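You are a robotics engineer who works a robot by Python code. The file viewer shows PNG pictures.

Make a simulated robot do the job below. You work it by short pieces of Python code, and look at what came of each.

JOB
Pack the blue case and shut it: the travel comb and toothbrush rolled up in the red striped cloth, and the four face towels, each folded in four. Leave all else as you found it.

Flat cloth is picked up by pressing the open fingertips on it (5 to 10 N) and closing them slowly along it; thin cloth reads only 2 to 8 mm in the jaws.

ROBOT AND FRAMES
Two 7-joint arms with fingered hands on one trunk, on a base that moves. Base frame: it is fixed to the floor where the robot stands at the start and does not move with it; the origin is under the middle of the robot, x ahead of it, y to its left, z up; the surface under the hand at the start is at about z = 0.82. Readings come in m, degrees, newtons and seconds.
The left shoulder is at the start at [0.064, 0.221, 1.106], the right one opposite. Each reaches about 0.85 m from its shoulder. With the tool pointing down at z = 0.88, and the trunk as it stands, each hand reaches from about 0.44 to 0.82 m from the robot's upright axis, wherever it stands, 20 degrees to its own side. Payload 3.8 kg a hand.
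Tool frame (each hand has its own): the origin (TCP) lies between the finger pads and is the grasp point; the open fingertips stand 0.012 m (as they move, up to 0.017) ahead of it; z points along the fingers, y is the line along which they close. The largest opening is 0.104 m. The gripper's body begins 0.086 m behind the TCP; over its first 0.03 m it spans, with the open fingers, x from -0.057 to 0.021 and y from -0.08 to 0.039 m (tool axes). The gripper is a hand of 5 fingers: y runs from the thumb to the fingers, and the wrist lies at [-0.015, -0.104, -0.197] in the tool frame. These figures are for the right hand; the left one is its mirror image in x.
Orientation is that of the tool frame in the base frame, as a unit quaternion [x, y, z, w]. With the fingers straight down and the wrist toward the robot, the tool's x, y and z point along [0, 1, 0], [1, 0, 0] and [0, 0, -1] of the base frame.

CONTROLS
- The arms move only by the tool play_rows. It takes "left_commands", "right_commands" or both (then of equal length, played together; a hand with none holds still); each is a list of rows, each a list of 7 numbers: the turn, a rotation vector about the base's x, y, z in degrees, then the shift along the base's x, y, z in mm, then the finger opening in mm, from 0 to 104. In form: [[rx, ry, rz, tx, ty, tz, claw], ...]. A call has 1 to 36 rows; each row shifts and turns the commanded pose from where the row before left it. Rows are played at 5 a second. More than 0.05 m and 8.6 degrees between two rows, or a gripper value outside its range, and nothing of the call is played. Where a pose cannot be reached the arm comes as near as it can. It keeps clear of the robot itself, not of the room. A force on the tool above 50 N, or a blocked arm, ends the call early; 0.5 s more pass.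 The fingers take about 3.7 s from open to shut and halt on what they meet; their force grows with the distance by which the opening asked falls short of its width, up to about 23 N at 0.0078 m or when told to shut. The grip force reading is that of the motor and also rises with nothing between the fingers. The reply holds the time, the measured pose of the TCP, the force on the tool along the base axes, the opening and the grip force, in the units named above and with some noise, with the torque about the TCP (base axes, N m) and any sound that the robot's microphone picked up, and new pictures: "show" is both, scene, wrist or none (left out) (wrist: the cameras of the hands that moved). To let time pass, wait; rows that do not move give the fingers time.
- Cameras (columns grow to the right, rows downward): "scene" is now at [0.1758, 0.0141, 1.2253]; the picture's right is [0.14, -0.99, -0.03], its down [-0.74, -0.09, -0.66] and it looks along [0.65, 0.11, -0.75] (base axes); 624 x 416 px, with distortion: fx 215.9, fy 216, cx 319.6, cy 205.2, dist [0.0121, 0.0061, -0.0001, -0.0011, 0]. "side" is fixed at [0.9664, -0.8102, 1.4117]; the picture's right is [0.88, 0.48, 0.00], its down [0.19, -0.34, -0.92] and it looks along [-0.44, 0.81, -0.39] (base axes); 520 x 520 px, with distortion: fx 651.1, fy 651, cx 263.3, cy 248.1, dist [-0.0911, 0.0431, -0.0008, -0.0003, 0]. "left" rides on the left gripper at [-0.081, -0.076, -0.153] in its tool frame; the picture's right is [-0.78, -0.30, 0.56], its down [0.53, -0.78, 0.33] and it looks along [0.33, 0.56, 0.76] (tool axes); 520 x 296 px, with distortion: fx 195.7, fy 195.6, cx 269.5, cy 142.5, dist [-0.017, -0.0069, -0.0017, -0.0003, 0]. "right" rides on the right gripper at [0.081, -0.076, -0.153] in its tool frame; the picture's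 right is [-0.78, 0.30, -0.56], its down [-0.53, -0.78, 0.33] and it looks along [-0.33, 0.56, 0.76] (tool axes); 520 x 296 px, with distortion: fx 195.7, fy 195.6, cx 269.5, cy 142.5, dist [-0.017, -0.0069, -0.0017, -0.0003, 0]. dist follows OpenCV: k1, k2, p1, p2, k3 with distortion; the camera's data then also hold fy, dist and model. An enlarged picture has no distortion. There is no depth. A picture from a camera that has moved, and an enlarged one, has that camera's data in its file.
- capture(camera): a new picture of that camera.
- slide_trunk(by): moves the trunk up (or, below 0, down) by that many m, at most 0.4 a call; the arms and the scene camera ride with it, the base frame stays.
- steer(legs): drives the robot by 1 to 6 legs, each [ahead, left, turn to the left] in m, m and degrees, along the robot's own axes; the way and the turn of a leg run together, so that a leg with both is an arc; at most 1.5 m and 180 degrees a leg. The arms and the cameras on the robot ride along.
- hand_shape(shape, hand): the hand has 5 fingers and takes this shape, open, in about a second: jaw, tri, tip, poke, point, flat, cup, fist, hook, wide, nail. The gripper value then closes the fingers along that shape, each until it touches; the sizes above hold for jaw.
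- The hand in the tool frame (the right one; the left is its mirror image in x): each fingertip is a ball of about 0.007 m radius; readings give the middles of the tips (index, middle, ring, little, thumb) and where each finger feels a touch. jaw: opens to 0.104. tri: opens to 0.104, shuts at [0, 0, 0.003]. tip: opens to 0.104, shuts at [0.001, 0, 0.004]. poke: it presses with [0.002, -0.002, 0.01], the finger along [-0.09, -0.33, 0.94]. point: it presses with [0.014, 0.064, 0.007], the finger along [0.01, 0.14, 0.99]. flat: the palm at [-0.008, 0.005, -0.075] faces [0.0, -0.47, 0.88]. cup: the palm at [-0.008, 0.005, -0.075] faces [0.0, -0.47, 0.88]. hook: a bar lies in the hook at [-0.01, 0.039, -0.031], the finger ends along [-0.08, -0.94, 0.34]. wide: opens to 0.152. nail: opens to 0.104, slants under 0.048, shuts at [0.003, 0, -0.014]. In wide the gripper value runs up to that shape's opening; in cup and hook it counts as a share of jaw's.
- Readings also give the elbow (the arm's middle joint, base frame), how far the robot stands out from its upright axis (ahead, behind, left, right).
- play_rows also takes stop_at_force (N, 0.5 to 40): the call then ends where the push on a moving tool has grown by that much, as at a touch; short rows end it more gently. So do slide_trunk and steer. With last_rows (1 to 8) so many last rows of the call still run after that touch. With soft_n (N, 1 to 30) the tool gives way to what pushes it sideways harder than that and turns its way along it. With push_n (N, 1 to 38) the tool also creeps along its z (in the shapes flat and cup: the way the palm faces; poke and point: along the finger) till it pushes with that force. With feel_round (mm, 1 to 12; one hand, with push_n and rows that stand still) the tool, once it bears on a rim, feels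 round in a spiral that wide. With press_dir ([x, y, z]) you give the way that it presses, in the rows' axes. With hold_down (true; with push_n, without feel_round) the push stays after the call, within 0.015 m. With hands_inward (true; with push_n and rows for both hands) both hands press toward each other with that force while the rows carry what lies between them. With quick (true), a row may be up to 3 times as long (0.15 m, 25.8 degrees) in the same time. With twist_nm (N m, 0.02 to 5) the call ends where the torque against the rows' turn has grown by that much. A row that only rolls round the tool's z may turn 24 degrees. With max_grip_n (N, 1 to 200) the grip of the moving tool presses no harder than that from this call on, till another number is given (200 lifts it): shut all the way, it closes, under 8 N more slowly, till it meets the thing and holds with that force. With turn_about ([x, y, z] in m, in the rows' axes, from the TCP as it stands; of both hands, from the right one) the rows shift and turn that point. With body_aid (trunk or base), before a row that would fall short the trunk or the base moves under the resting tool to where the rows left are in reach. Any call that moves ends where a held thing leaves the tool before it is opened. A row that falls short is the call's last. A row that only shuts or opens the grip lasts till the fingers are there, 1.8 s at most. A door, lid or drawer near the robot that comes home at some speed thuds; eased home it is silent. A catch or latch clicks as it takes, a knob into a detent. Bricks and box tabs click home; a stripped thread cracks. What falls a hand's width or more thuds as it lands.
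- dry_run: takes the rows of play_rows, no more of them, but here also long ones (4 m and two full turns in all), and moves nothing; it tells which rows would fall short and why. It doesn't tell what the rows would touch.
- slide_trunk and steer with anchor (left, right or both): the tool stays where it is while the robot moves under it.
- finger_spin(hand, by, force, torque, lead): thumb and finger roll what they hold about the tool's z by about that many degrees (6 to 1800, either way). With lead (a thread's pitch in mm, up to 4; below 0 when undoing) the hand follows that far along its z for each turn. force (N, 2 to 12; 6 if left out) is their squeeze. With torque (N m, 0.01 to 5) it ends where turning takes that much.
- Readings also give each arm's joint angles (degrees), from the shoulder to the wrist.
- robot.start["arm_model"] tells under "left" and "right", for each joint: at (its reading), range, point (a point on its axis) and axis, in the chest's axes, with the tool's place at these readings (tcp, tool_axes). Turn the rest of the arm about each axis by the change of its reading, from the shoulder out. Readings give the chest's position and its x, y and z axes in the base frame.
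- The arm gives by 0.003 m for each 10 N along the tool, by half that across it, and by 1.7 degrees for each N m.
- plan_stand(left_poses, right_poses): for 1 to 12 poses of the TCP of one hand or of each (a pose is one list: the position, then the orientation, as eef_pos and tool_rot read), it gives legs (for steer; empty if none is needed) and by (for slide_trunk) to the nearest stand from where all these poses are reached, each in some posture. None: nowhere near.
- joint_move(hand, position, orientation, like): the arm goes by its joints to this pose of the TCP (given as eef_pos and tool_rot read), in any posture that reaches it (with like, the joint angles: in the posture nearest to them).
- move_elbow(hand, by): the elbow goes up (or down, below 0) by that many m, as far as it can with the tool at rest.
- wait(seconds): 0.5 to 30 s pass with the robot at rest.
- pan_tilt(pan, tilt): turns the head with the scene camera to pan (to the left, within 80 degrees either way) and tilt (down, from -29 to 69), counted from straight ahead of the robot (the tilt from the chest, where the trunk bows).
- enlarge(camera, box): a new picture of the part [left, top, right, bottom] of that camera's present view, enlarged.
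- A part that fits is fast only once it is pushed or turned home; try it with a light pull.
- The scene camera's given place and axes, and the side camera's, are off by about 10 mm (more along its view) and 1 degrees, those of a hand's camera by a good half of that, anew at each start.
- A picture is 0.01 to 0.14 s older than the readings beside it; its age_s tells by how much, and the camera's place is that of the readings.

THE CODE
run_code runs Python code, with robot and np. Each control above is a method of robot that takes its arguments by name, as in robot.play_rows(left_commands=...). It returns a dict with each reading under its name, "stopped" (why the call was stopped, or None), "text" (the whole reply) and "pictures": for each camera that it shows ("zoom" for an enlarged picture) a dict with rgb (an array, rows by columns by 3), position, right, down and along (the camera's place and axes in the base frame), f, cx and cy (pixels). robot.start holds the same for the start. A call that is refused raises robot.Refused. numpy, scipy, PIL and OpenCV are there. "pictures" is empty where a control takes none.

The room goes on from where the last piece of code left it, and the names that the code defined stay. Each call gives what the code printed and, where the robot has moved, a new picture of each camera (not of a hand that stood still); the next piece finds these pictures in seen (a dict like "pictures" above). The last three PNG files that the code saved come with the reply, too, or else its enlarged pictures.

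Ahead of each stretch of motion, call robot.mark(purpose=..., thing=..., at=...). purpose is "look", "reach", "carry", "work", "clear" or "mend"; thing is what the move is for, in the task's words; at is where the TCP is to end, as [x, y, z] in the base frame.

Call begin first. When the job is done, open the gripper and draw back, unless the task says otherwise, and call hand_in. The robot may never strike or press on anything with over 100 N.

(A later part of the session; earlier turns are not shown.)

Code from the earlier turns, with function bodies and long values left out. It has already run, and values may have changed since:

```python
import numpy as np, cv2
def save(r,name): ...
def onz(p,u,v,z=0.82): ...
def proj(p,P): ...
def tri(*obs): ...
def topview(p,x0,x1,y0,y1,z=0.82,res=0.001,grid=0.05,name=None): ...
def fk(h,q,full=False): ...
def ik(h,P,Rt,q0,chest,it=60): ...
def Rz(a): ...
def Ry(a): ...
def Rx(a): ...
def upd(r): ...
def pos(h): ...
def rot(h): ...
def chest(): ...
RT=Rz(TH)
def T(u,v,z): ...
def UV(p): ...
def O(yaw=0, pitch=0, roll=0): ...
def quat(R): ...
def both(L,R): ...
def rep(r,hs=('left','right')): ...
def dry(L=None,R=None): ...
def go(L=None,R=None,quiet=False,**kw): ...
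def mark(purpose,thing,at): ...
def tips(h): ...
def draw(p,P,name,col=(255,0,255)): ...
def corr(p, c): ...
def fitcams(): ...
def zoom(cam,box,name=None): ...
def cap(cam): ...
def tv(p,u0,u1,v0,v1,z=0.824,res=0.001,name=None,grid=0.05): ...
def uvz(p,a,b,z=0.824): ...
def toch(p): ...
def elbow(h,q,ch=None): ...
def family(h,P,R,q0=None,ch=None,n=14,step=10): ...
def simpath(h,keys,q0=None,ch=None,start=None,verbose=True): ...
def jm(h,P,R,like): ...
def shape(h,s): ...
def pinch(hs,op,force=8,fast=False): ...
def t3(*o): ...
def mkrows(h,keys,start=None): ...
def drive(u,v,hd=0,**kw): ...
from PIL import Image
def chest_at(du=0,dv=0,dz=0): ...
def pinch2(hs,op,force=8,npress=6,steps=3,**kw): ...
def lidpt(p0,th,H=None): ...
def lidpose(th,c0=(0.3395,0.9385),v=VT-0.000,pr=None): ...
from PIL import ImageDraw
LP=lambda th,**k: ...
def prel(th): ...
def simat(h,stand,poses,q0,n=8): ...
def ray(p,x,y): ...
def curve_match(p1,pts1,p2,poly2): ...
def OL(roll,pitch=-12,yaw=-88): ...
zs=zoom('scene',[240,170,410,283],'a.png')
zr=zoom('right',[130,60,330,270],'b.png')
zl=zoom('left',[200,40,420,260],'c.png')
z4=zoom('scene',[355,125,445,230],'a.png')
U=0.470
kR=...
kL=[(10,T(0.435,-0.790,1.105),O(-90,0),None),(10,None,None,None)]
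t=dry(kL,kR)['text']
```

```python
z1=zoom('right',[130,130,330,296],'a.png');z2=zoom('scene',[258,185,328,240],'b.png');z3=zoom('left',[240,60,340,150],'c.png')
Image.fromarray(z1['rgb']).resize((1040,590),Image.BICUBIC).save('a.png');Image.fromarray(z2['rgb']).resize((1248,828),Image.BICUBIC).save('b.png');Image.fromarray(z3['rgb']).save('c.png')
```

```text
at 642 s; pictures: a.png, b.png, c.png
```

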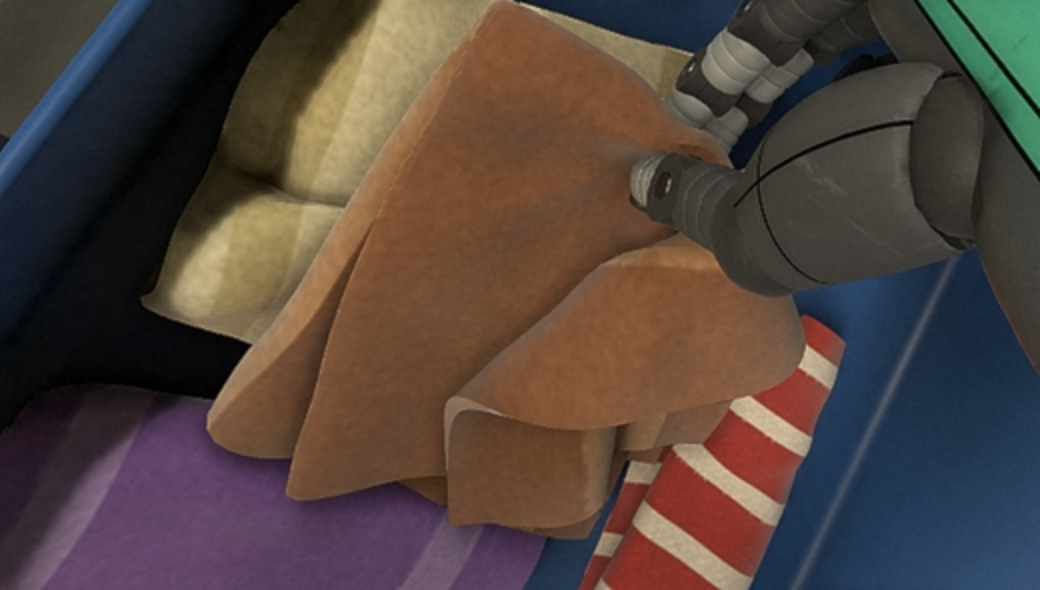

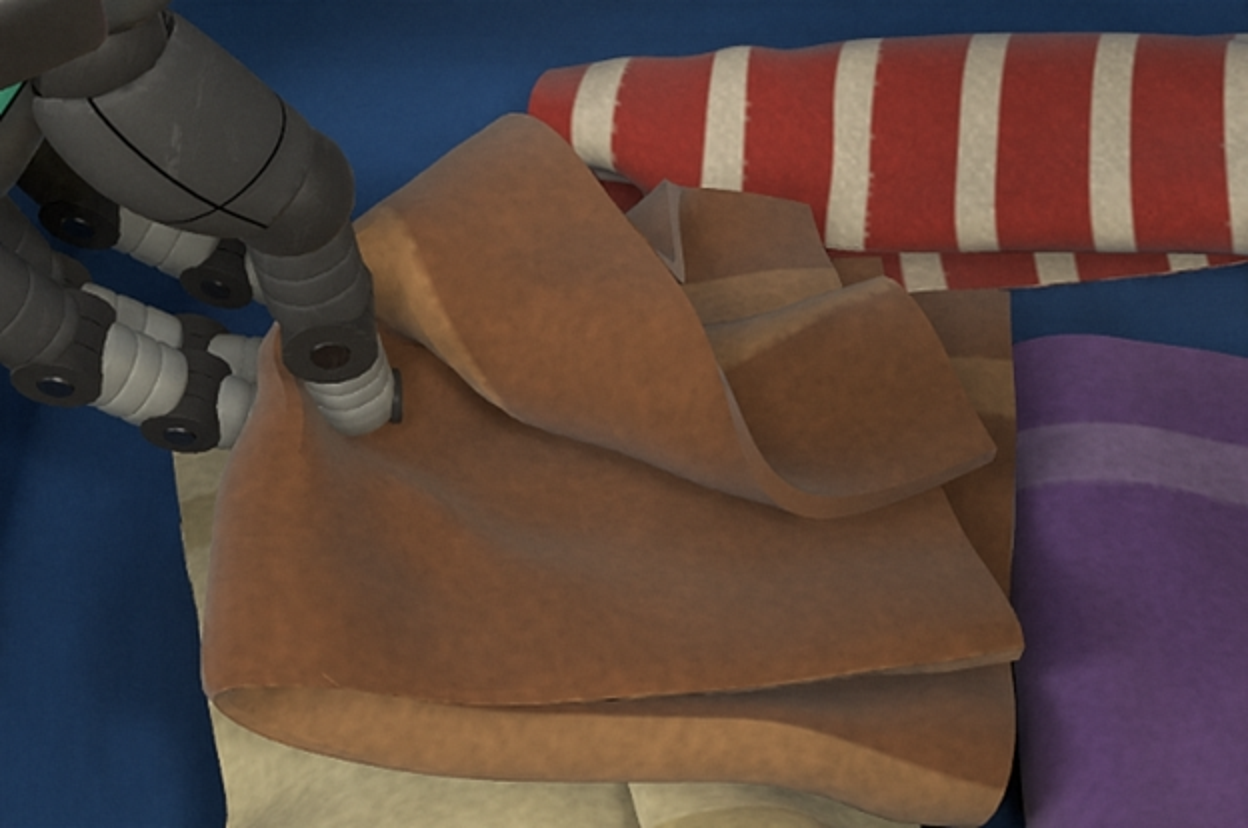

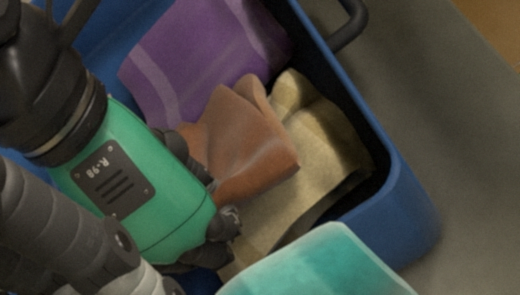

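```python
mark('clear','orange face towel',T(0.46,-1.05,0.99))
kR=[(2,T(U-0.006,-0.993,0.890),O(90,25),0),(1,None,None,24),(2,T(U-0.006,-0.988,0.897),O(90,19),42),(4,T(U-0.006,-0.992,0.960),O(90,8),50),(3,T(0.46,-1.04,0.995),O(90,0),50)]
t=dry(None,kR)['text'];print(t[:22])
r=go(None,kR)
z1=zoom('right',[100,100,340,296],'a.png');z2=zoom('scene',[250,180,340,250],'b.png');z3=zoom('left',[240,60,340,150],'c.png')
Image.fromarray(z1['rgb']).resize((1040,590),Image.BICUBIC).save('a.png');Image.fromarray(z2['rgb']).resize((1248,828),Image.BICUBIC).save('b.png');Image.fromarray(z3['rgb']).save('c.png')
```

```text
every row is in reach
right fingertips at the last pose, as now bent (base frame): [[0.644, -0.926, 0.991], [0.656, -0.923, 0.991], [0.674, -0.927, 0.995], [0.687, -0.924, 1.007], [0.647, -0.944, 0.993]]
every row is in reach

t 645.8 stopped: None
  right uvz [ 0.4603 -1.0389  0.9958] ypr [89.9  0.2  0. ] F [0.0, -0.1, 0.3] open 0.048 grip 0.0 q [73.6, 19.1, -73.1, 84.7, 88.9, -65.8, -31.3]
   > right joints allow a turn about the tool's z of: [190.0, -80.0]
at 646 s; pictures: scene, right, side, a.png, b.png, c.png
```

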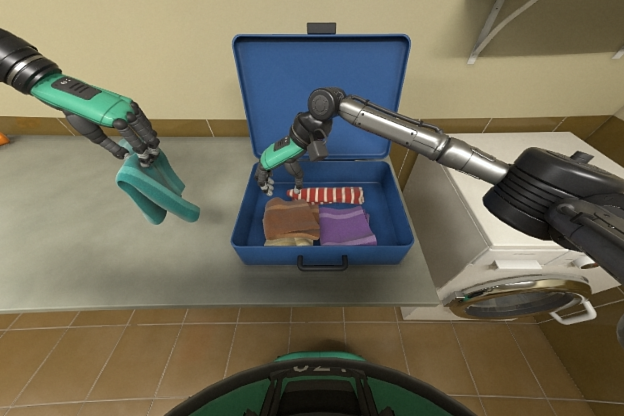

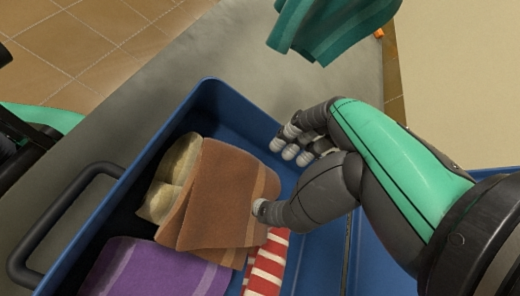

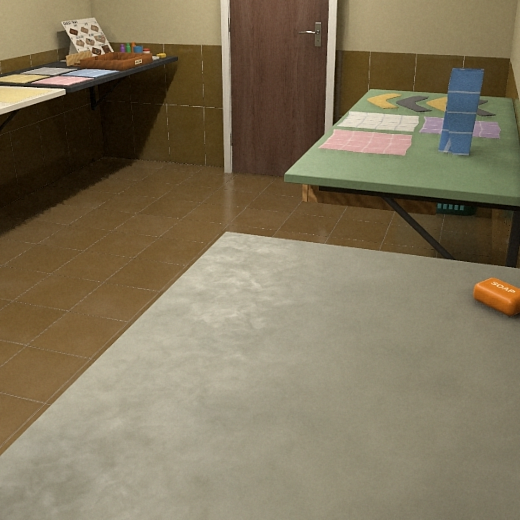

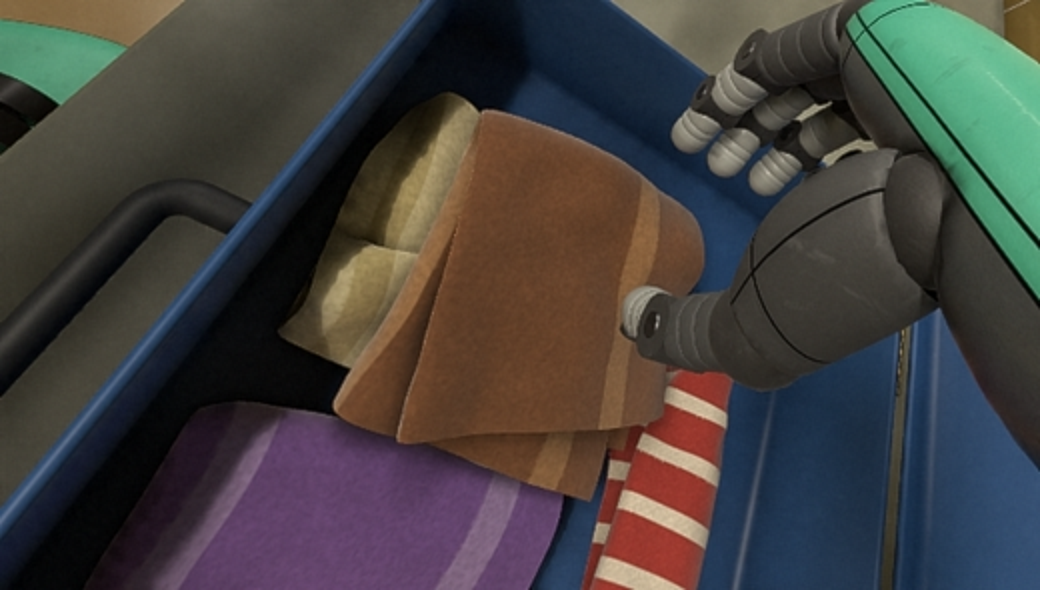

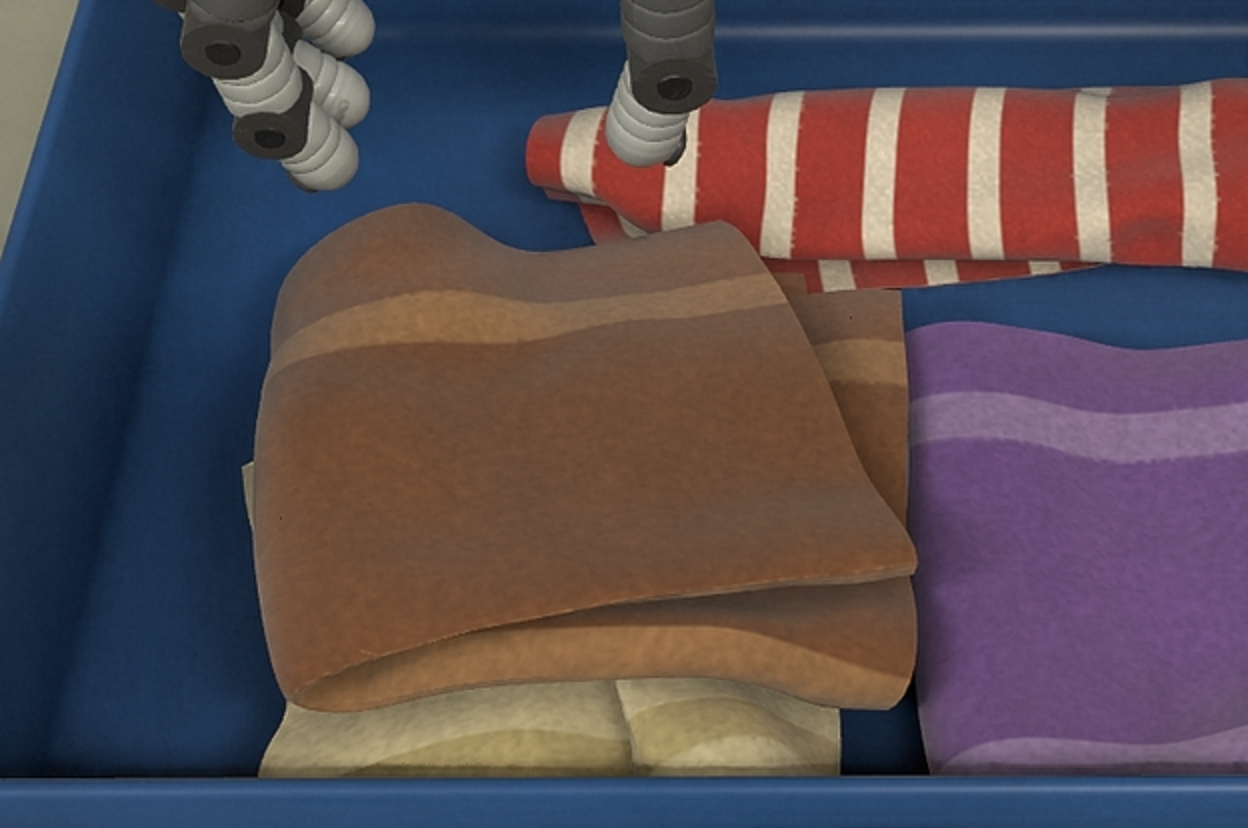

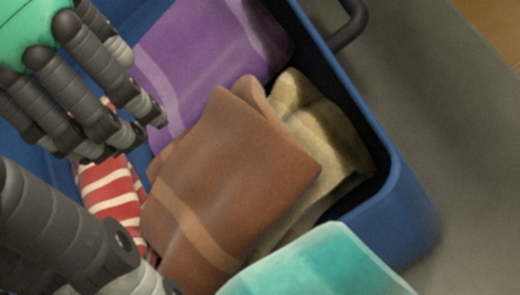

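```python
print('top far',t3((z2,722/2,220/2),(z1,663/2,417/2)))
print('2nd far',t3((z2,803/2,273/2),(z1,625/2,447/2)))
print('bottom far',t3((z2,901/2,291/2),(z1,590/2,499/2)))
print('top near',t3((z2,915/2,567/2),(z1,399/2,441/2)))
print('bottom near',t3((z2,897/2,706/2),(z1,336/2,410/2)))
print('fold near',t3((z2,292/2,697/2),(z1,484/2,112/2)))
print('fold far top',t3((z2,410/2,204/2),(z1,700/2,255/2)))
print('stripe top end',t3((z2,775/2,288/2),(z1,610/2,427/2)))
```

```text
top far (array([ 0.5603, -1.0771,  0.8639]), [0.0051, 0.0051])
2nd far (array([ 0.5519, -1.0969,  0.8509]), [0.0062, 0.0062])
bottom far (array([ 0.5423, -1.1231,  0.8522]), [0.0059, 0.0059])
top near (array([ 0.4412, -1.1261,  0.8718]), [0.0051, 0.0051])
bottom near (array([ 0.4163, -1.1228,  0.852 ]), [0.0039, 0.0039])
fold near (array([ 0.3989, -0.9931,  0.8922]), [0.0047, 0.0047])
fold far top (array([ 0.5195, -1.0098,  0.9173]), [0.0039, 0.0039])
stripe top end (array([ 0.5286, -1.092 ,  0.8717]), [0.005, 0.005])
at 646 s; pictures: none, as the robot has not moved
```

```python
def atu(p,x,y,u):
    o,d=ray(p,x,y);o=UV(o);d=RT.T@d;t=(u-o[0])/d[0];return (o+t*d).round(3)
for u in(0.535,0.55):
    print(u,[tuple(atu(z2,x/2,y/2,u)[1:]) for x,y in[(272,310),(300,260),(350,220),(410,204),(470,230),(520,251),(620,242),(722,220)]])
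zl=zoom('left',[235,85,315,165],'c.png');Image.fromarray(zl['rgb']).resize((1040,590),Image.BICUBIC).save('c.png')
zr=zoom('right',[190,140,310,270],'a.png');Image.fromarray(zr['rgb']).resize((1040,590),Image.BICUBIC).save('a.png')
print(UV(zr['position']),UV(zl['position']))
```

```text
0.535 [(np.float64(-0.966), np.float64(0.856)), (np.float64(-0.977), np.float64(0.876)), (np.float64(-0.992), np.float64(0.891)), (np.float64(-1.008), np.float64(0.896)), (np.float64(-1.021), np.float64(0.886)), (np.float64(-1.033), np.float64(0.878)), (np.float64(-1.058), np.float64(0.881)), (np.float64(-1.084), np.float64(0.889))]
0.55 [(np.float64(-0.96), np.float64(0.839)), (np.float64(-0.971), np.float64(0.859)), (np.float64(-0.987), np.float64(0.874)), (np.float64(-1.003), np.float64(0.88)), (np.float64(-1.017), np.float64(0.87)), (np.float64(-1.029), np.float64(0.861)), (np.float64(-1.056), np.float64(0.865)), (np.float64(-1.083), np.float64(0.873))]
[ 0.3813 -1.1146  1.1457] [ 0.3568 -0.7136  1.2559]
at 647 s; pictures: c.png, a.png
```

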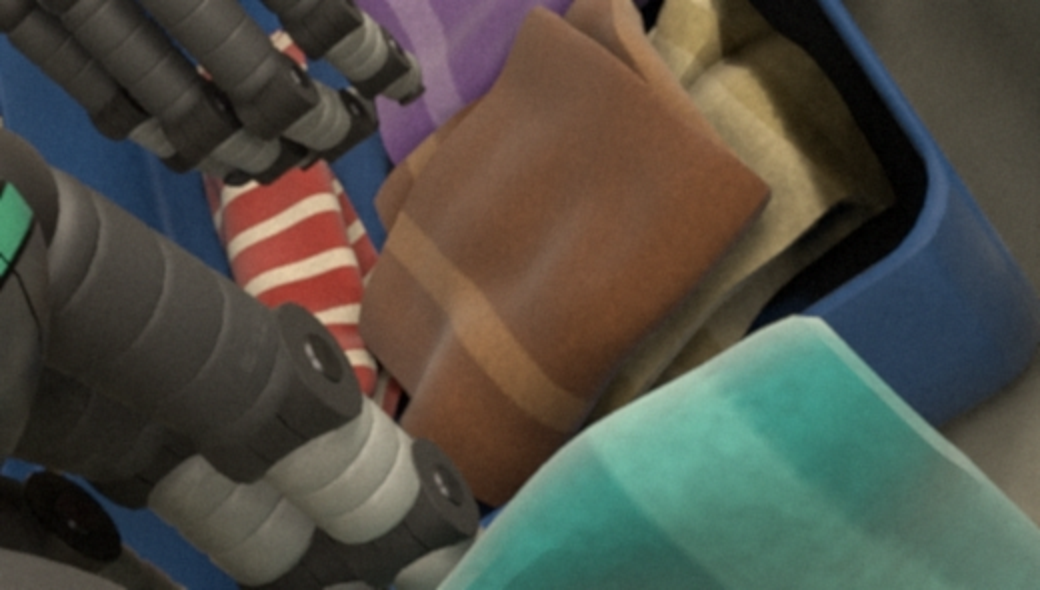

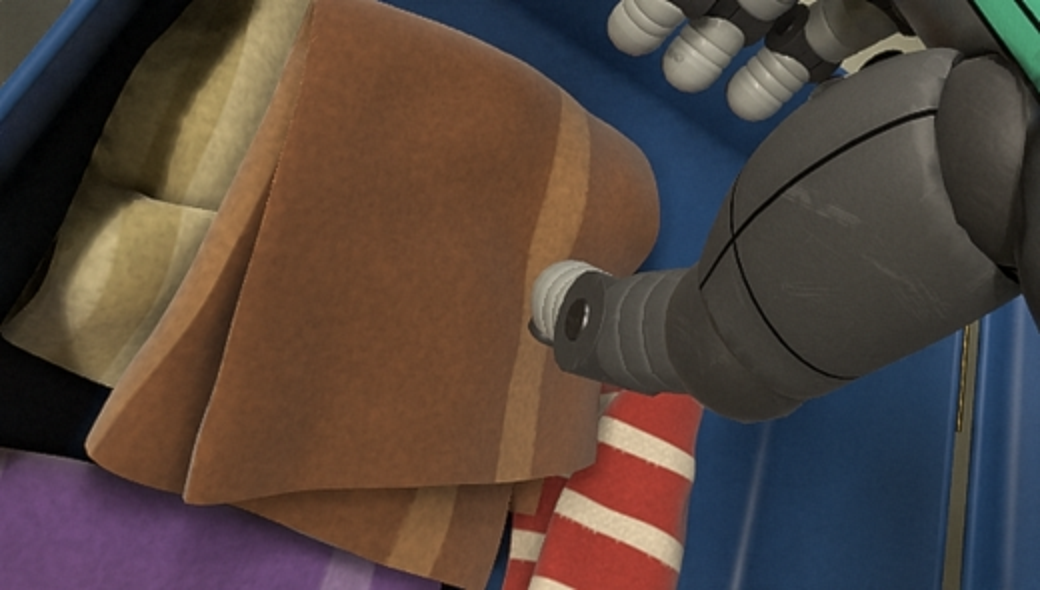

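```python
print('top far',t3((z2,722/2,220/2),(zl,360/2,322/2)))
print('stripe top end',t3((z2,775/2,288/2),(zl,393/2,232/2)))
print('bottom far',t3((z2,901/2,291/2),(zl,376/2,205/2)))
print('top near',t3((z2,915/2,567/2),(zl,540/2,8/2)))
print('fold near',t3((z2,292/2,697/2),(zl,770/2,190/2)))
print('loop top far',t3((z2,430/2,207/2),(zl,402/2,425/2)))
print('stripe at loop top',t3((z2,440/2,315/2),(zl,470/2,320/2)))
print('stripe at fold',t3((z2,275/2,358/2),(zl,570/2,418/2)))
print('yellow near corner',t3((z2,259/2,775/2),(zl,850/2,205/2)))
```

```text
top far (array([ 0.5667, -1.0812,  0.8545]), [0.0002, 0.0002])
stripe top end (array([ 0.5327, -1.0969,  0.867 ]), [0.001, 0.001])
bottom far (array([ 0.5423, -1.1291,  0.8534]), [0.0006, 0.0006])
top near (array([ 0.4375, -1.1315,  0.8792]), [0.0009, 0.0009])
fold near (array([ 0.3997, -0.9953,  0.8847]), [0.0009, 0.0009])
loop top far (array([ 0.5518, -1.008 ,  0.8775]), [0.0004, 0.0004])
stripe at loop top (array([ 0.506 , -1.0177,  0.8902]), [0.0015, 0.0015])
stripe at fold (array([ 0.4972, -0.9743,  0.8763]), [0.0045, 0.0045])
yellow near corner (array([ 0.3855, -0.9858,  0.8702]), [0.0043, 0.0043])
at 647 s; pictures: none, as the robot has not moved
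```

```python
import inspect
print(UV(pos('left')),UV(pos('right')))
p=cap('scene')
Image.fromarray(p['rgb']).resize((1248,832),Image.LANCZOS).save('s.png')
pr=cap('right'); Image.fromarray(pr['rgb']).resize((1040,592),Image.LANCZOS).save('r.png')
pl=cap('left'); Image.fromarray(pl['rgb']).resize((1040,592),Image.LANCZOS).save('l.png')
```

```text
[ 0.4351 -0.7886  1.105 ] [ 0.4603 -1.0389  0.9958]
at 647 s; pictures: s.png, r.png, l.png
```

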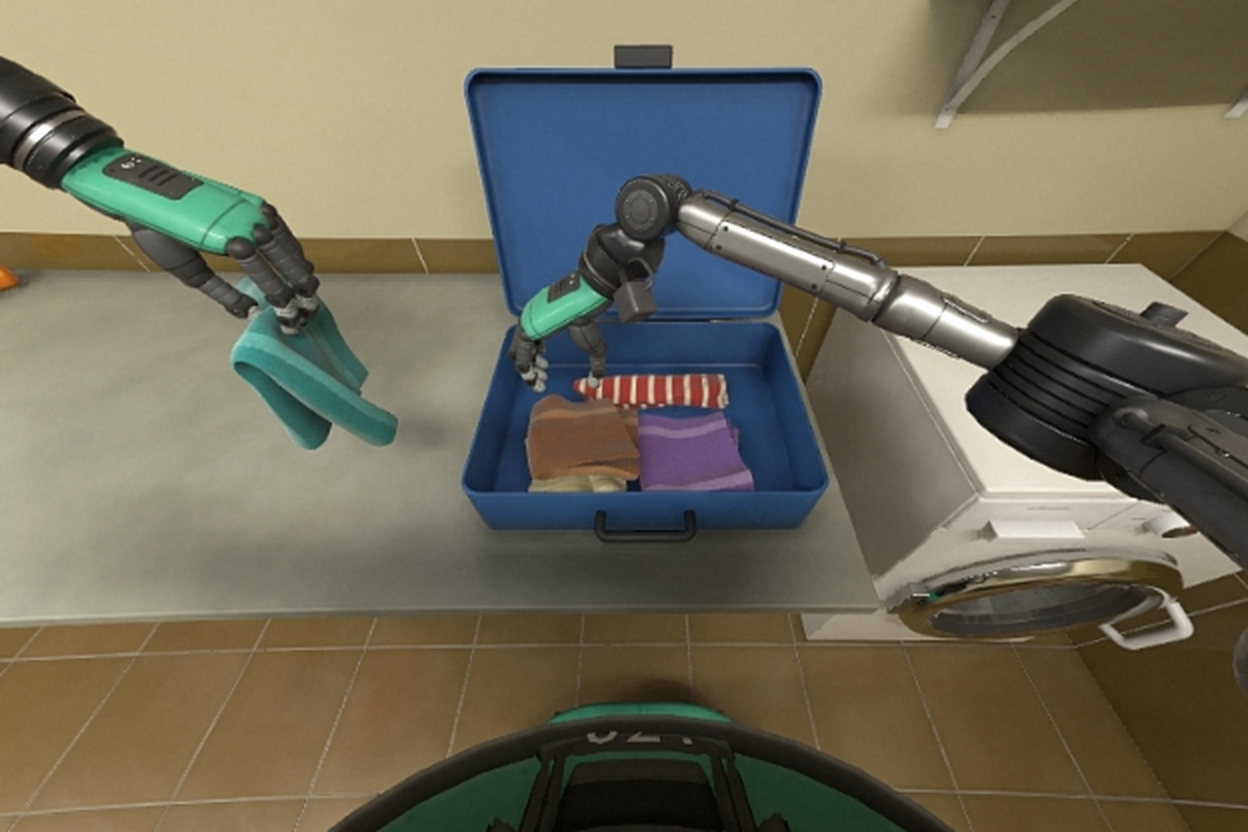

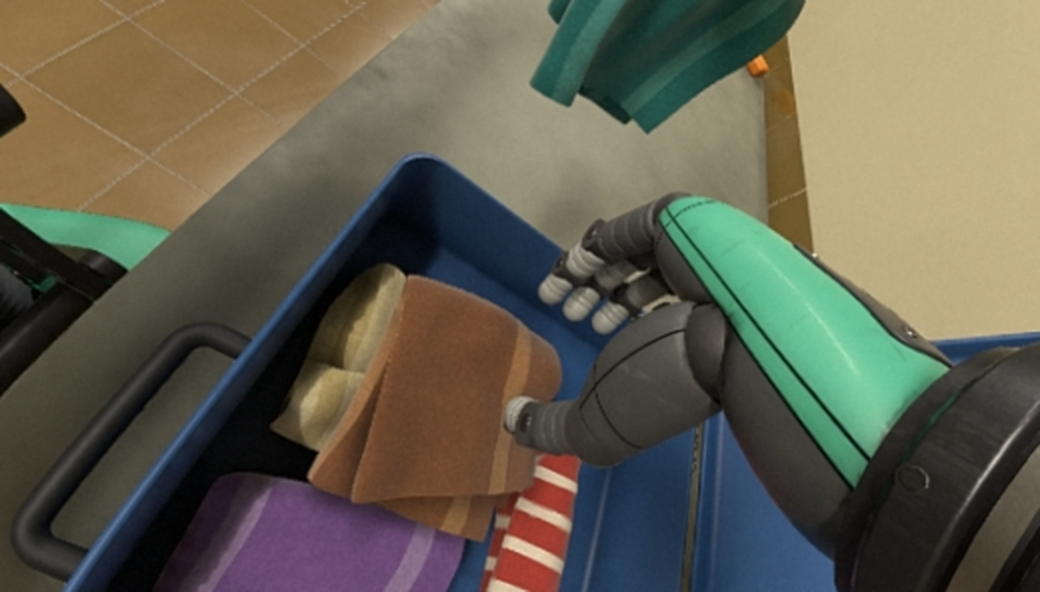

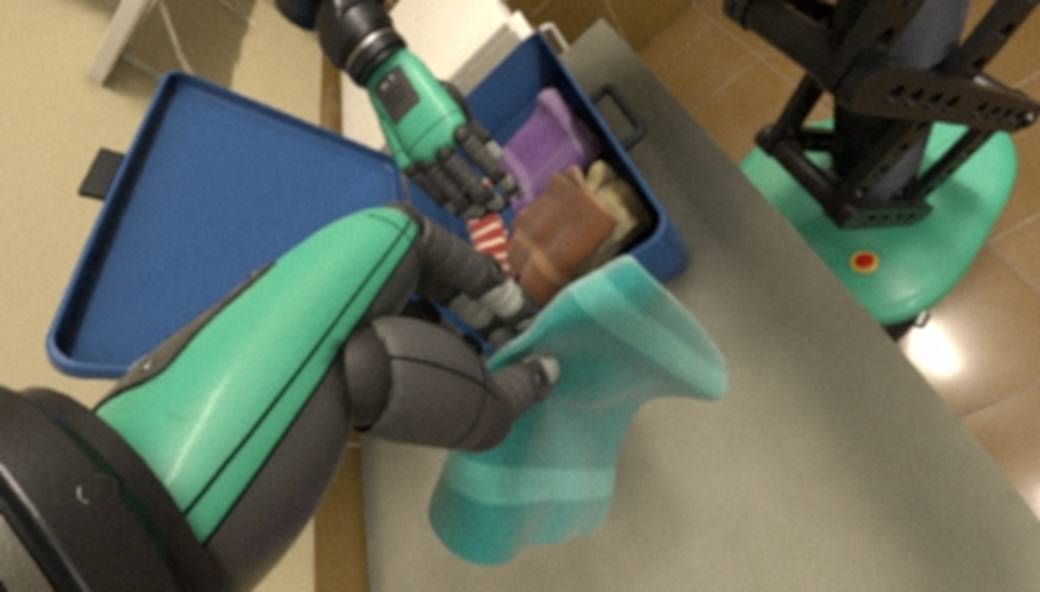

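```python
z1=zoom('scene',[250,175,390,265],'z1.png')
z2=zoom('right',[110,115,310,290],'z2.png')
z3=zoom('left',[235,35,345,160],'z3.png')
```

```text
at 647 s; pictures: z1.png, z2.png, z3.png
```

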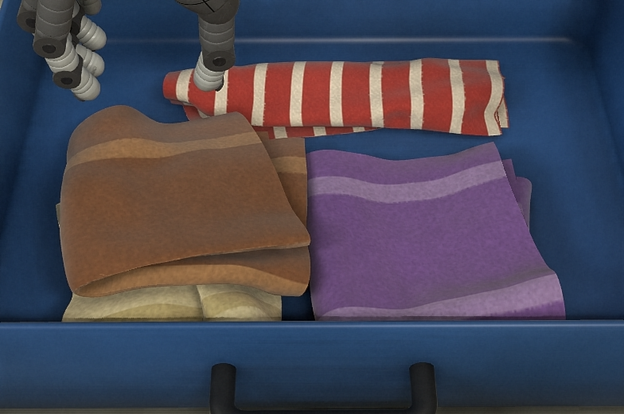

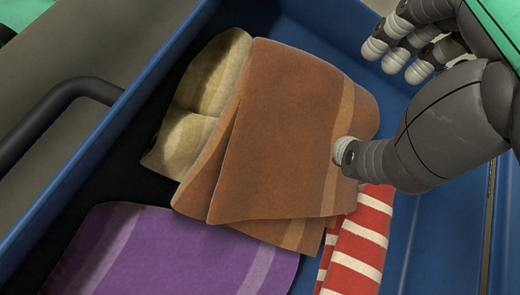

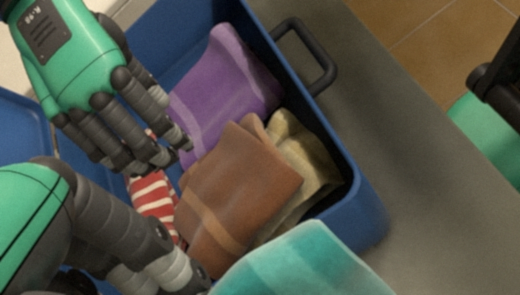

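```python
import cv2
from scipy import ndimage as ndi
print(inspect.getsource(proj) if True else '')
za=zoom('scene',[255,192,335,245]); zb=zoom('right',[170,125,290,215]); zc=zoom('right',[160,190,280,280])
def samp(p,P):
    d=P-np.array(p['position']);zz=d@np.array(p['along'])
    x=(d@np.array(p['right']))/zz*p['f']+p['cx'];y=(d@np.array(p['down']))/zz*p['f']+p['cy']
    return cv2.remap(p['rgb'].astype(np.float32),x.astype(np.float32),y.astype(np.float32),cv2.INTER_LINEAR)
us=np.arange(0.60,0.37,-0.0005);vs=np.arange(-0.94,-1.17,-0.0005)
UU,VV=np.meshgrid(us,vs,indexing='ij')
def grid(z): return np.stack([UU,VV,np.full_like(UU,z)],-1)@RT.T
ims=[]
for z in (0.87,0.88,0.89):
    ims.append(np.vstack([samp(za,grid(z)),samp(z2,grid(z))]))
im=np.hstack(ims).clip(0,255).astype(np.uint8)
I=Image.fromarray(im);d=ImageDraw.Draw(I)
for k in range(3):
  for j in range(2):
    for u in np.arange(0.40,0.6,0.05): y=j*len(us)+(0.60-u)/0.0005;d.line([(k*len(vs),y),((k+1)*len(vs),y)],fill=(255,255,255));d.text((k*len(vs)+2,y),'%.2f'%u)
    for v in np.arange(-0.95,-1.17,-0.05): x=k*len(vs)+(-0.94-v)/0.0005;d.line([(x,j*len(us)),(x,(j+1)*len(us))],fill=(255,255,255));d.text((x+2,j*len(us)+2),'%.2f'%v)
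I.save('a.png')
```

```text
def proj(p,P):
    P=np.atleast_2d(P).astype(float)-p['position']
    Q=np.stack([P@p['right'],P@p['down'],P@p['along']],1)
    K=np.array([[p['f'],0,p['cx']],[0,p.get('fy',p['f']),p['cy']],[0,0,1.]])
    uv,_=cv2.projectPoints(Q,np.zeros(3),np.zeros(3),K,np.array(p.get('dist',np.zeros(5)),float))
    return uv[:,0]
at 647 s; pictures: a.png
```

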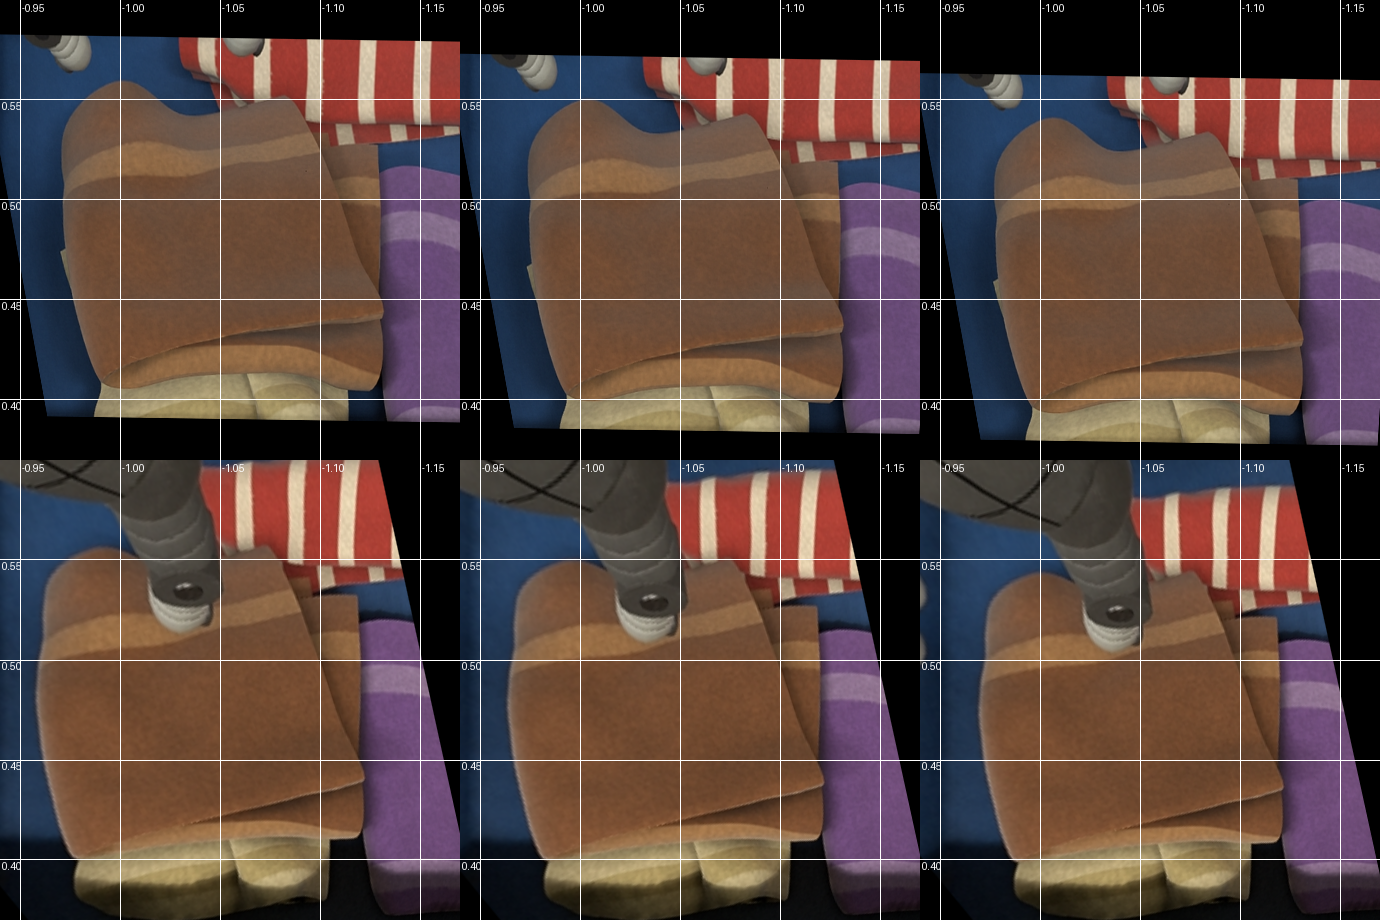

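```python
R=O(90,6)
def tcpm(u,v,z): return T(u,v,z)-R@np.array([-0.011,0.031,0.004])
keys=[(4,tcpm(0.513,-0.982,0.915),R,48),(3,tcpm(0.514,-0.990,0.887),R,48),(6,tcpm(0.503,-1.024,0.883),R,48),(1,None,None,48)]
d=dry(None,keys)
if d['text'].startswith('every row'):
    mark('work','orange face towel (smooth its top half straight)',keys[2][1])
    r=go(None,keys)
    print(tips('right'))
    z1=zoom('scene',[250,175,390,265],'z1.png')
    z2=zoom('right',[110,60,370,250],'z2.png')
```

```text
every row is in reach
right fingertips at the last pose, as now bent (base frame): [[0.669, -0.915, 0.882], [0.686, -0.912, 0.882], [0.702, -0.908, 0.886], [0.715, -0.902, 0.898], [0.687, -0.976, 0.89]]
t 650.1 stopped: None
  right uvz [ 0.492  -1.0547  0.8897] ypr [90.3  5.5 -0.2] F [0.0, 0.3, 0.2] open 0.0474 grip 0.2 q [68.6, 12.9, -78.3, 68.1, 86.6, -62.0, -43.0]
   > right joints allow a turn about the tool's z of: [160.0, -40.0]
[[ 0.669  -0.9155  0.8824]
 [ 0.6866 -0.9119  0.8827]
 [ 0.7023 -0.9076  0.8871]
 [ 0.7154 -0.9015  0.8981]
 [ 0.6873 -0.9744  0.89  ]]
at 650 s; pictures: scene, right, side, z1.png, z2.png
```

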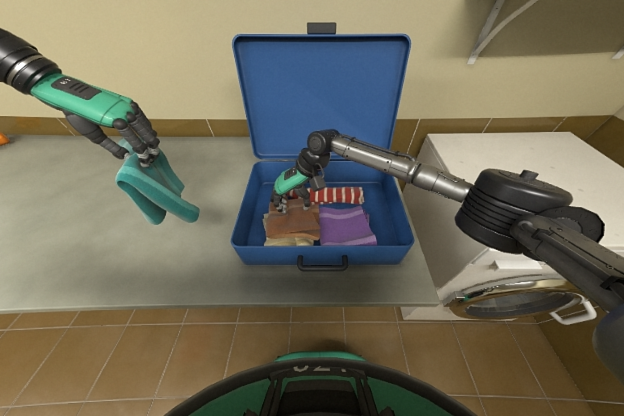

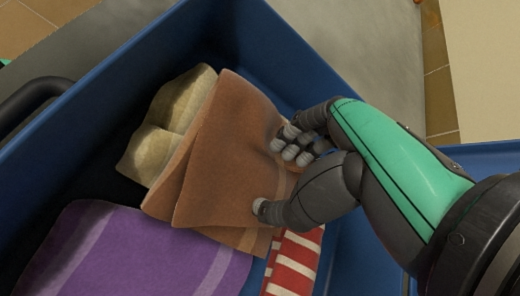

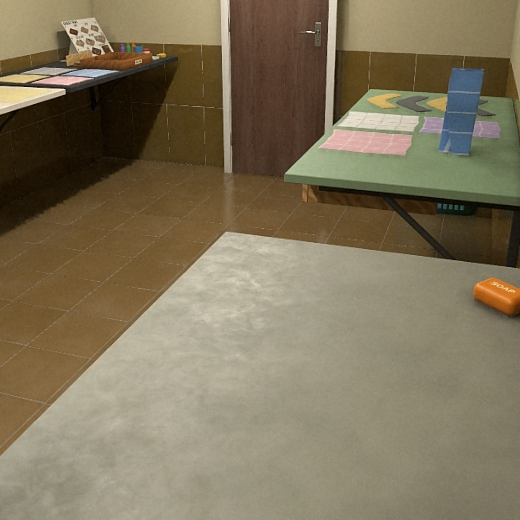

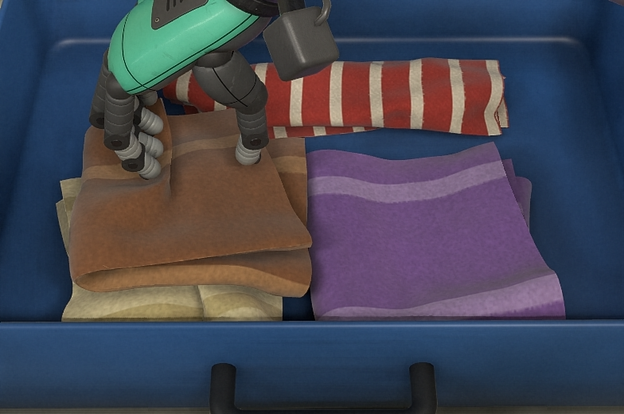

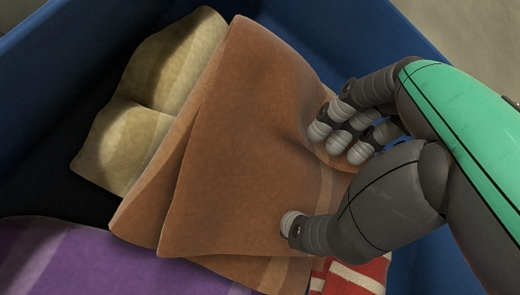

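```python
p0=UV(pos('right'))
R=O(90,2)
mark('work','orange face towel (smooth its top half straight)',T(p0[0],p0[1]-0.016,0.862))
r=go(None,[(2,T(p0[0]+0.004,p0[1],0.882),R,31),(5,T(p0[0]+0.004,p0[1],0.852),R,31)],stop_at_force=2.0)
print(np.array([UV(t) for t in tips('right')]).round(4))
z1=zoom('scene',[250,175,390,265],'z1.png')
z2=zoom('right',[110,60,370,250],'z2.png')
```

```text
t 651.7 stopped: stopped in row 5 (right hand): the force on the tool changed by as much as was asked; the commanded pose now lies on the row's line, as far along as the tool got
  right uvz [ 0.4958 -1.055   0.8745] ypr [89.8  2.   0.3] F [0.5, 1.0, 2.1] open 0.0224 grip 10.1 q [65.7, 13.2, -76.4, 65.9, 88.2, -59.6, -47.3]
   > right joints allow a turn about the tool's z of: [160.0, -40.0]
   > stopped in row 5 (right hand): the force on the tool changed by as much as was asked; the commanded pose now lies on the row's line, as far along as the tool got
[[ 0.4897 -1.0406  0.8699]
 [ 0.507  -1.0374  0.8709]
 [ 0.524  -1.0405  0.8736]
 [ 0.5378 -1.0374  0.8856]
 [ 0.4943 -1.0634  0.8744]]
at 652 s; pictures: scene, right, side, z1.png, z2.png
```

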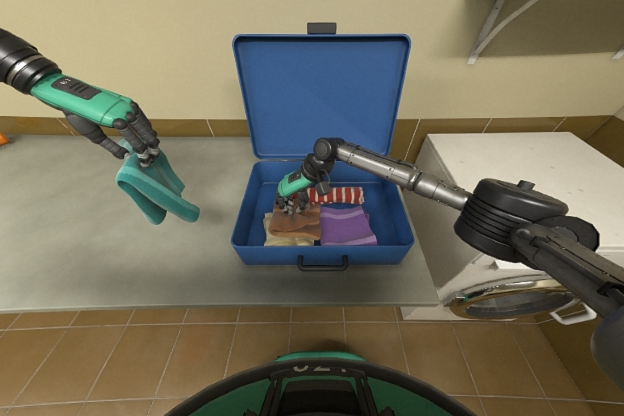

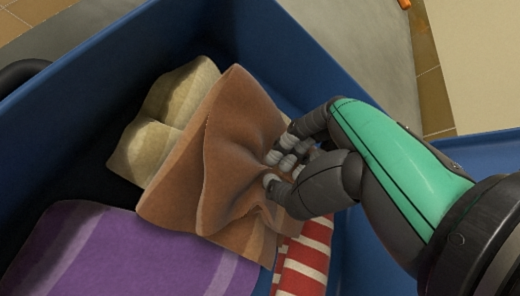

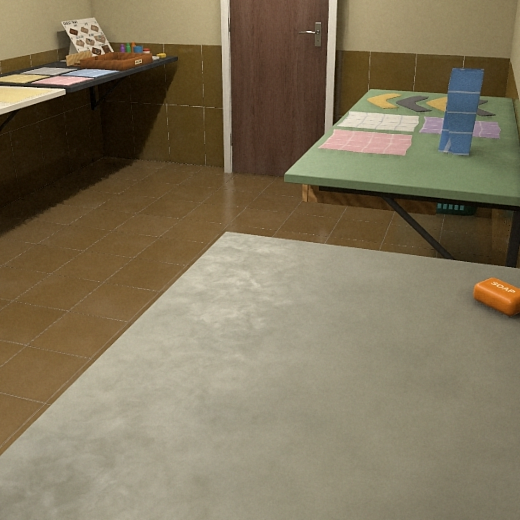

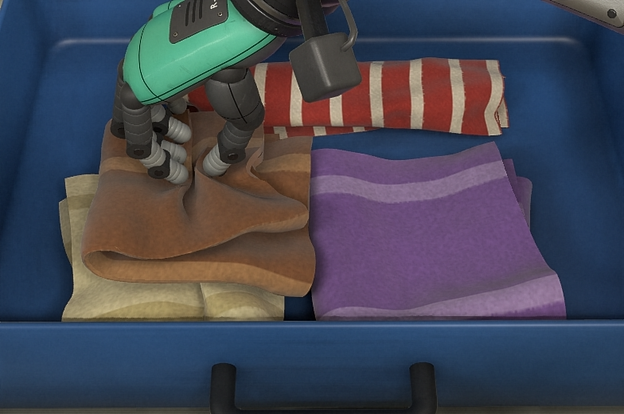

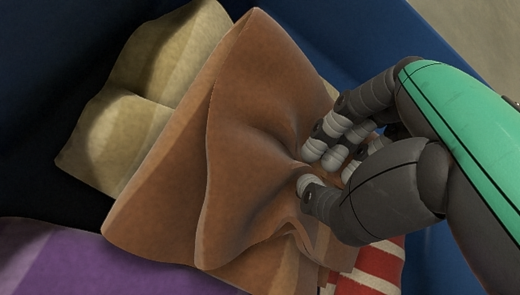

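```python
p0=UV(pos('right'))
keys=[]
N=10
for i in range(1,N+1):
    s=i/N
    keys.append((1,T(p0[0]-0.006*s,p0[1]-0.026*s,0.8735-0.002*s),O(90-6*s,2-4*s),24+50*s))
keys.append((2,None,None,74))
r=go(None,keys)
print(np.array([UV(t) for t in tips('right')]).round(4))
z1=zoom('scene',[250,175,390,265],'z1.png')
z2=zoom('right',[110,60,370,250],'z2.png')
```

```text
t 654.9 stopped: None
  right uvz [ 0.4896 -1.0812  0.8714] ypr [84.4 -2.1 -0.2] F [0.4, 1.5, 2.0] open 0.0758 grip 0.1 q [61.9, 21.9, -74.6, 75.8, 86.7, -54.2, -42.7]
   > left_mean force: [-0.55, -0.13, -0.43]
   > right_mean force: [0.61, 0.19, 1.9]
   > right joints allow a turn about the tool's z of: [170.0, -50.0]
[[ 0.4883 -1.0351  0.8687]
 [ 0.5047 -1.0367  0.8686]
 [ 0.5215 -1.0388  0.8737]
 [ 0.5365 -1.0405  0.8866]
 [ 0.4846 -1.1263  0.8663]]
at 655 s; pictures: scene, right, side, z1.png, z2.png
```

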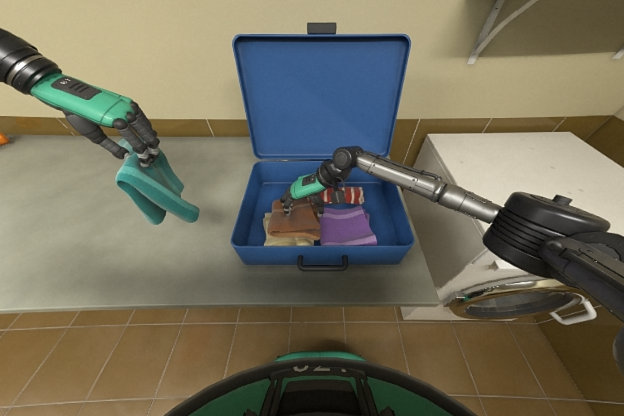

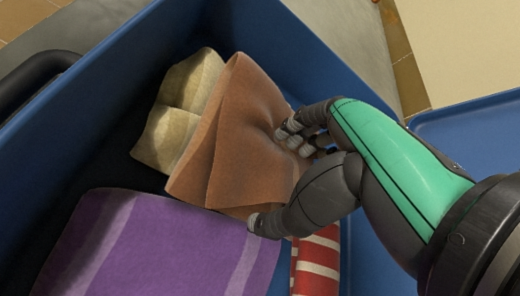

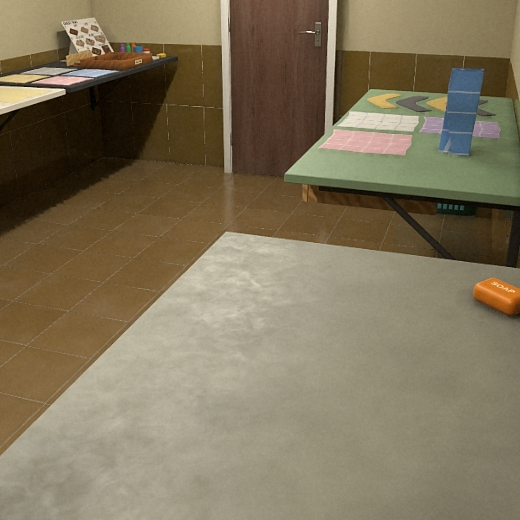

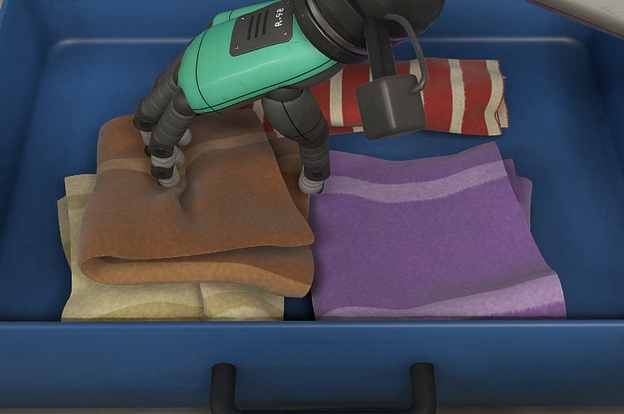

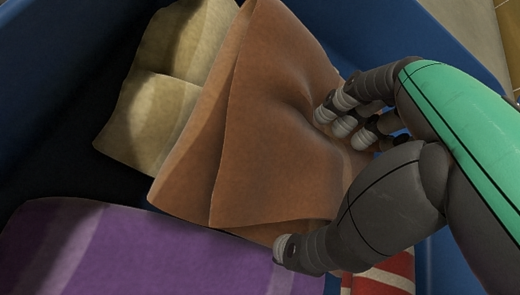

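```python
R=O(92,10)
def tcpm(u,v,z): return T(u,v,z)-R@np.array([-0.011,0.031,0.004])
p0=UV(pos('right'))
mark('work','orange face towel (smooth its top half straight)',tcpm(0.503,-1.11,0.866))
r=go(None,[(2,T(p0[0]+0.003,p0[1]-0.004,0.897),O(87,2),66),(4,tcpm(0.512,-1.078,0.893),R,49),(1,tcpm(0.512,-1.078,0.884),R,49)],quiet=True)
r=go(None,[(4,tcpm(0.512,-1.078,0.858),R,49)],stop_at_force=1.3)
print(np.array([UV(t) for t in tips('right')]).round(4))
z1=zoom('scene',[250,175,390,265],'z1.png')
z2=zoom('right',[110,60,370,250],'z2.png')
```

```text
t 658.4 stopped: stopped in row 4 (right hand): the force on the tool changed by as much as was asked; the commanded pose now lies on the row's line, as far along as the tool got
  right uvz [ 0.5028 -1.1079  0.8756] ypr [92.1 10.1  0.1] F [0.3, 0.0, 1.3] open 0.0486 grip 0.1 q [67.8, 16.4, -77.0, 67.2, 85.5, -66.6, -48.3]
   > right joints allow a turn about the tool's z of: [170.0, -40.0]
   > stopped in row 4 (right hand): the force on the tool changed by as much as was asked; the commanded pose now lies on the row's line, as far along as the tool got
[[ 0.496  -1.079   0.8662]
 [ 0.5131 -1.0768  0.8657]
 [ 0.5295 -1.0757  0.8703]
 [ 0.5438 -1.0709  0.8814]
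 [ 0.5039 -1.1405  0.8781]]
at 658 s; pictures: scene, right, side, z1.png, z2.png
```

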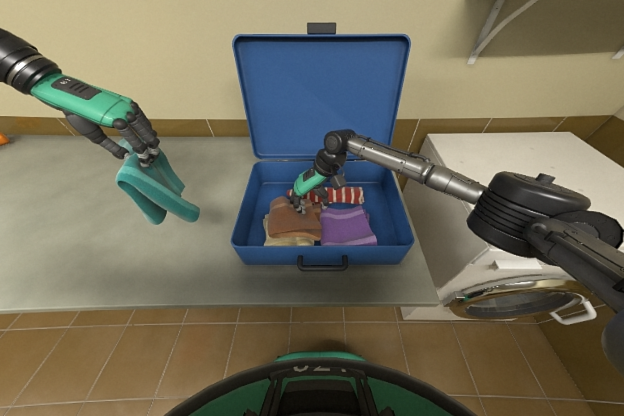

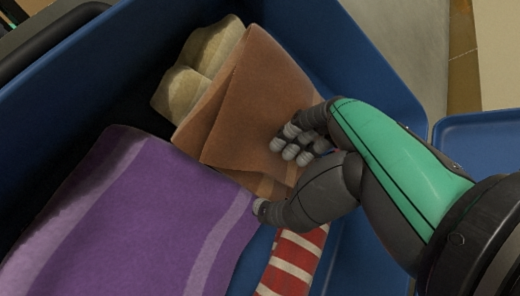

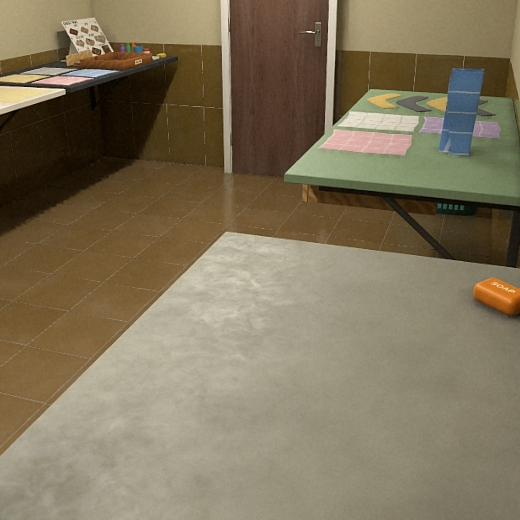

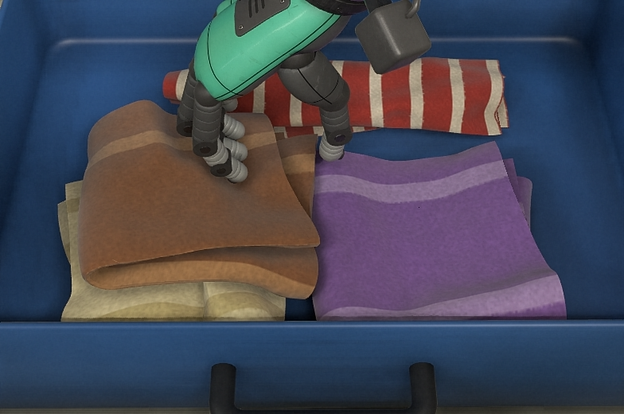

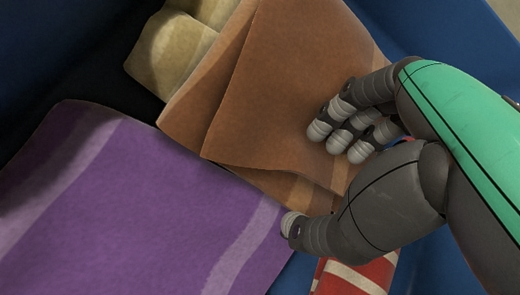

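```python
p0=UV(pos('right'))
r=go(None,[(5,T(p0[0]-0.015,p0[1]-0.021,p0[2]+0.0005),O(86,10),49)])
print(np.array([UV(t) for t in tips('right')]).round(4))
z1=zoom('scene',[250,175,390,265],'z1.png')
z2=zoom('right',[110,60,370,250],'z2.png')
```

```text
t 659.7 stopped: None
  right uvz [ 0.4872 -1.129   0.8762] ypr [85.9 10.  -0.1] F [0.3, 0.0, 0.3] open 0.048 grip 0.0 q [66.1, 23.6, -77.1, 77.5, 82.1, -64.1, -38.6]
   > right joints allow a turn about the tool's z of: [180.0, -60.0]
[[ 0.4842 -1.0995  0.8668]
 [ 0.5009 -1.0991  0.8664]
 [ 0.5173 -1.0998  0.871 ]
 [ 0.5319 -1.0966  0.8822]
 [ 0.4847 -1.1615  0.8786]]
at 660 s; pictures: scene, right, side, z1.png, z2.png
```

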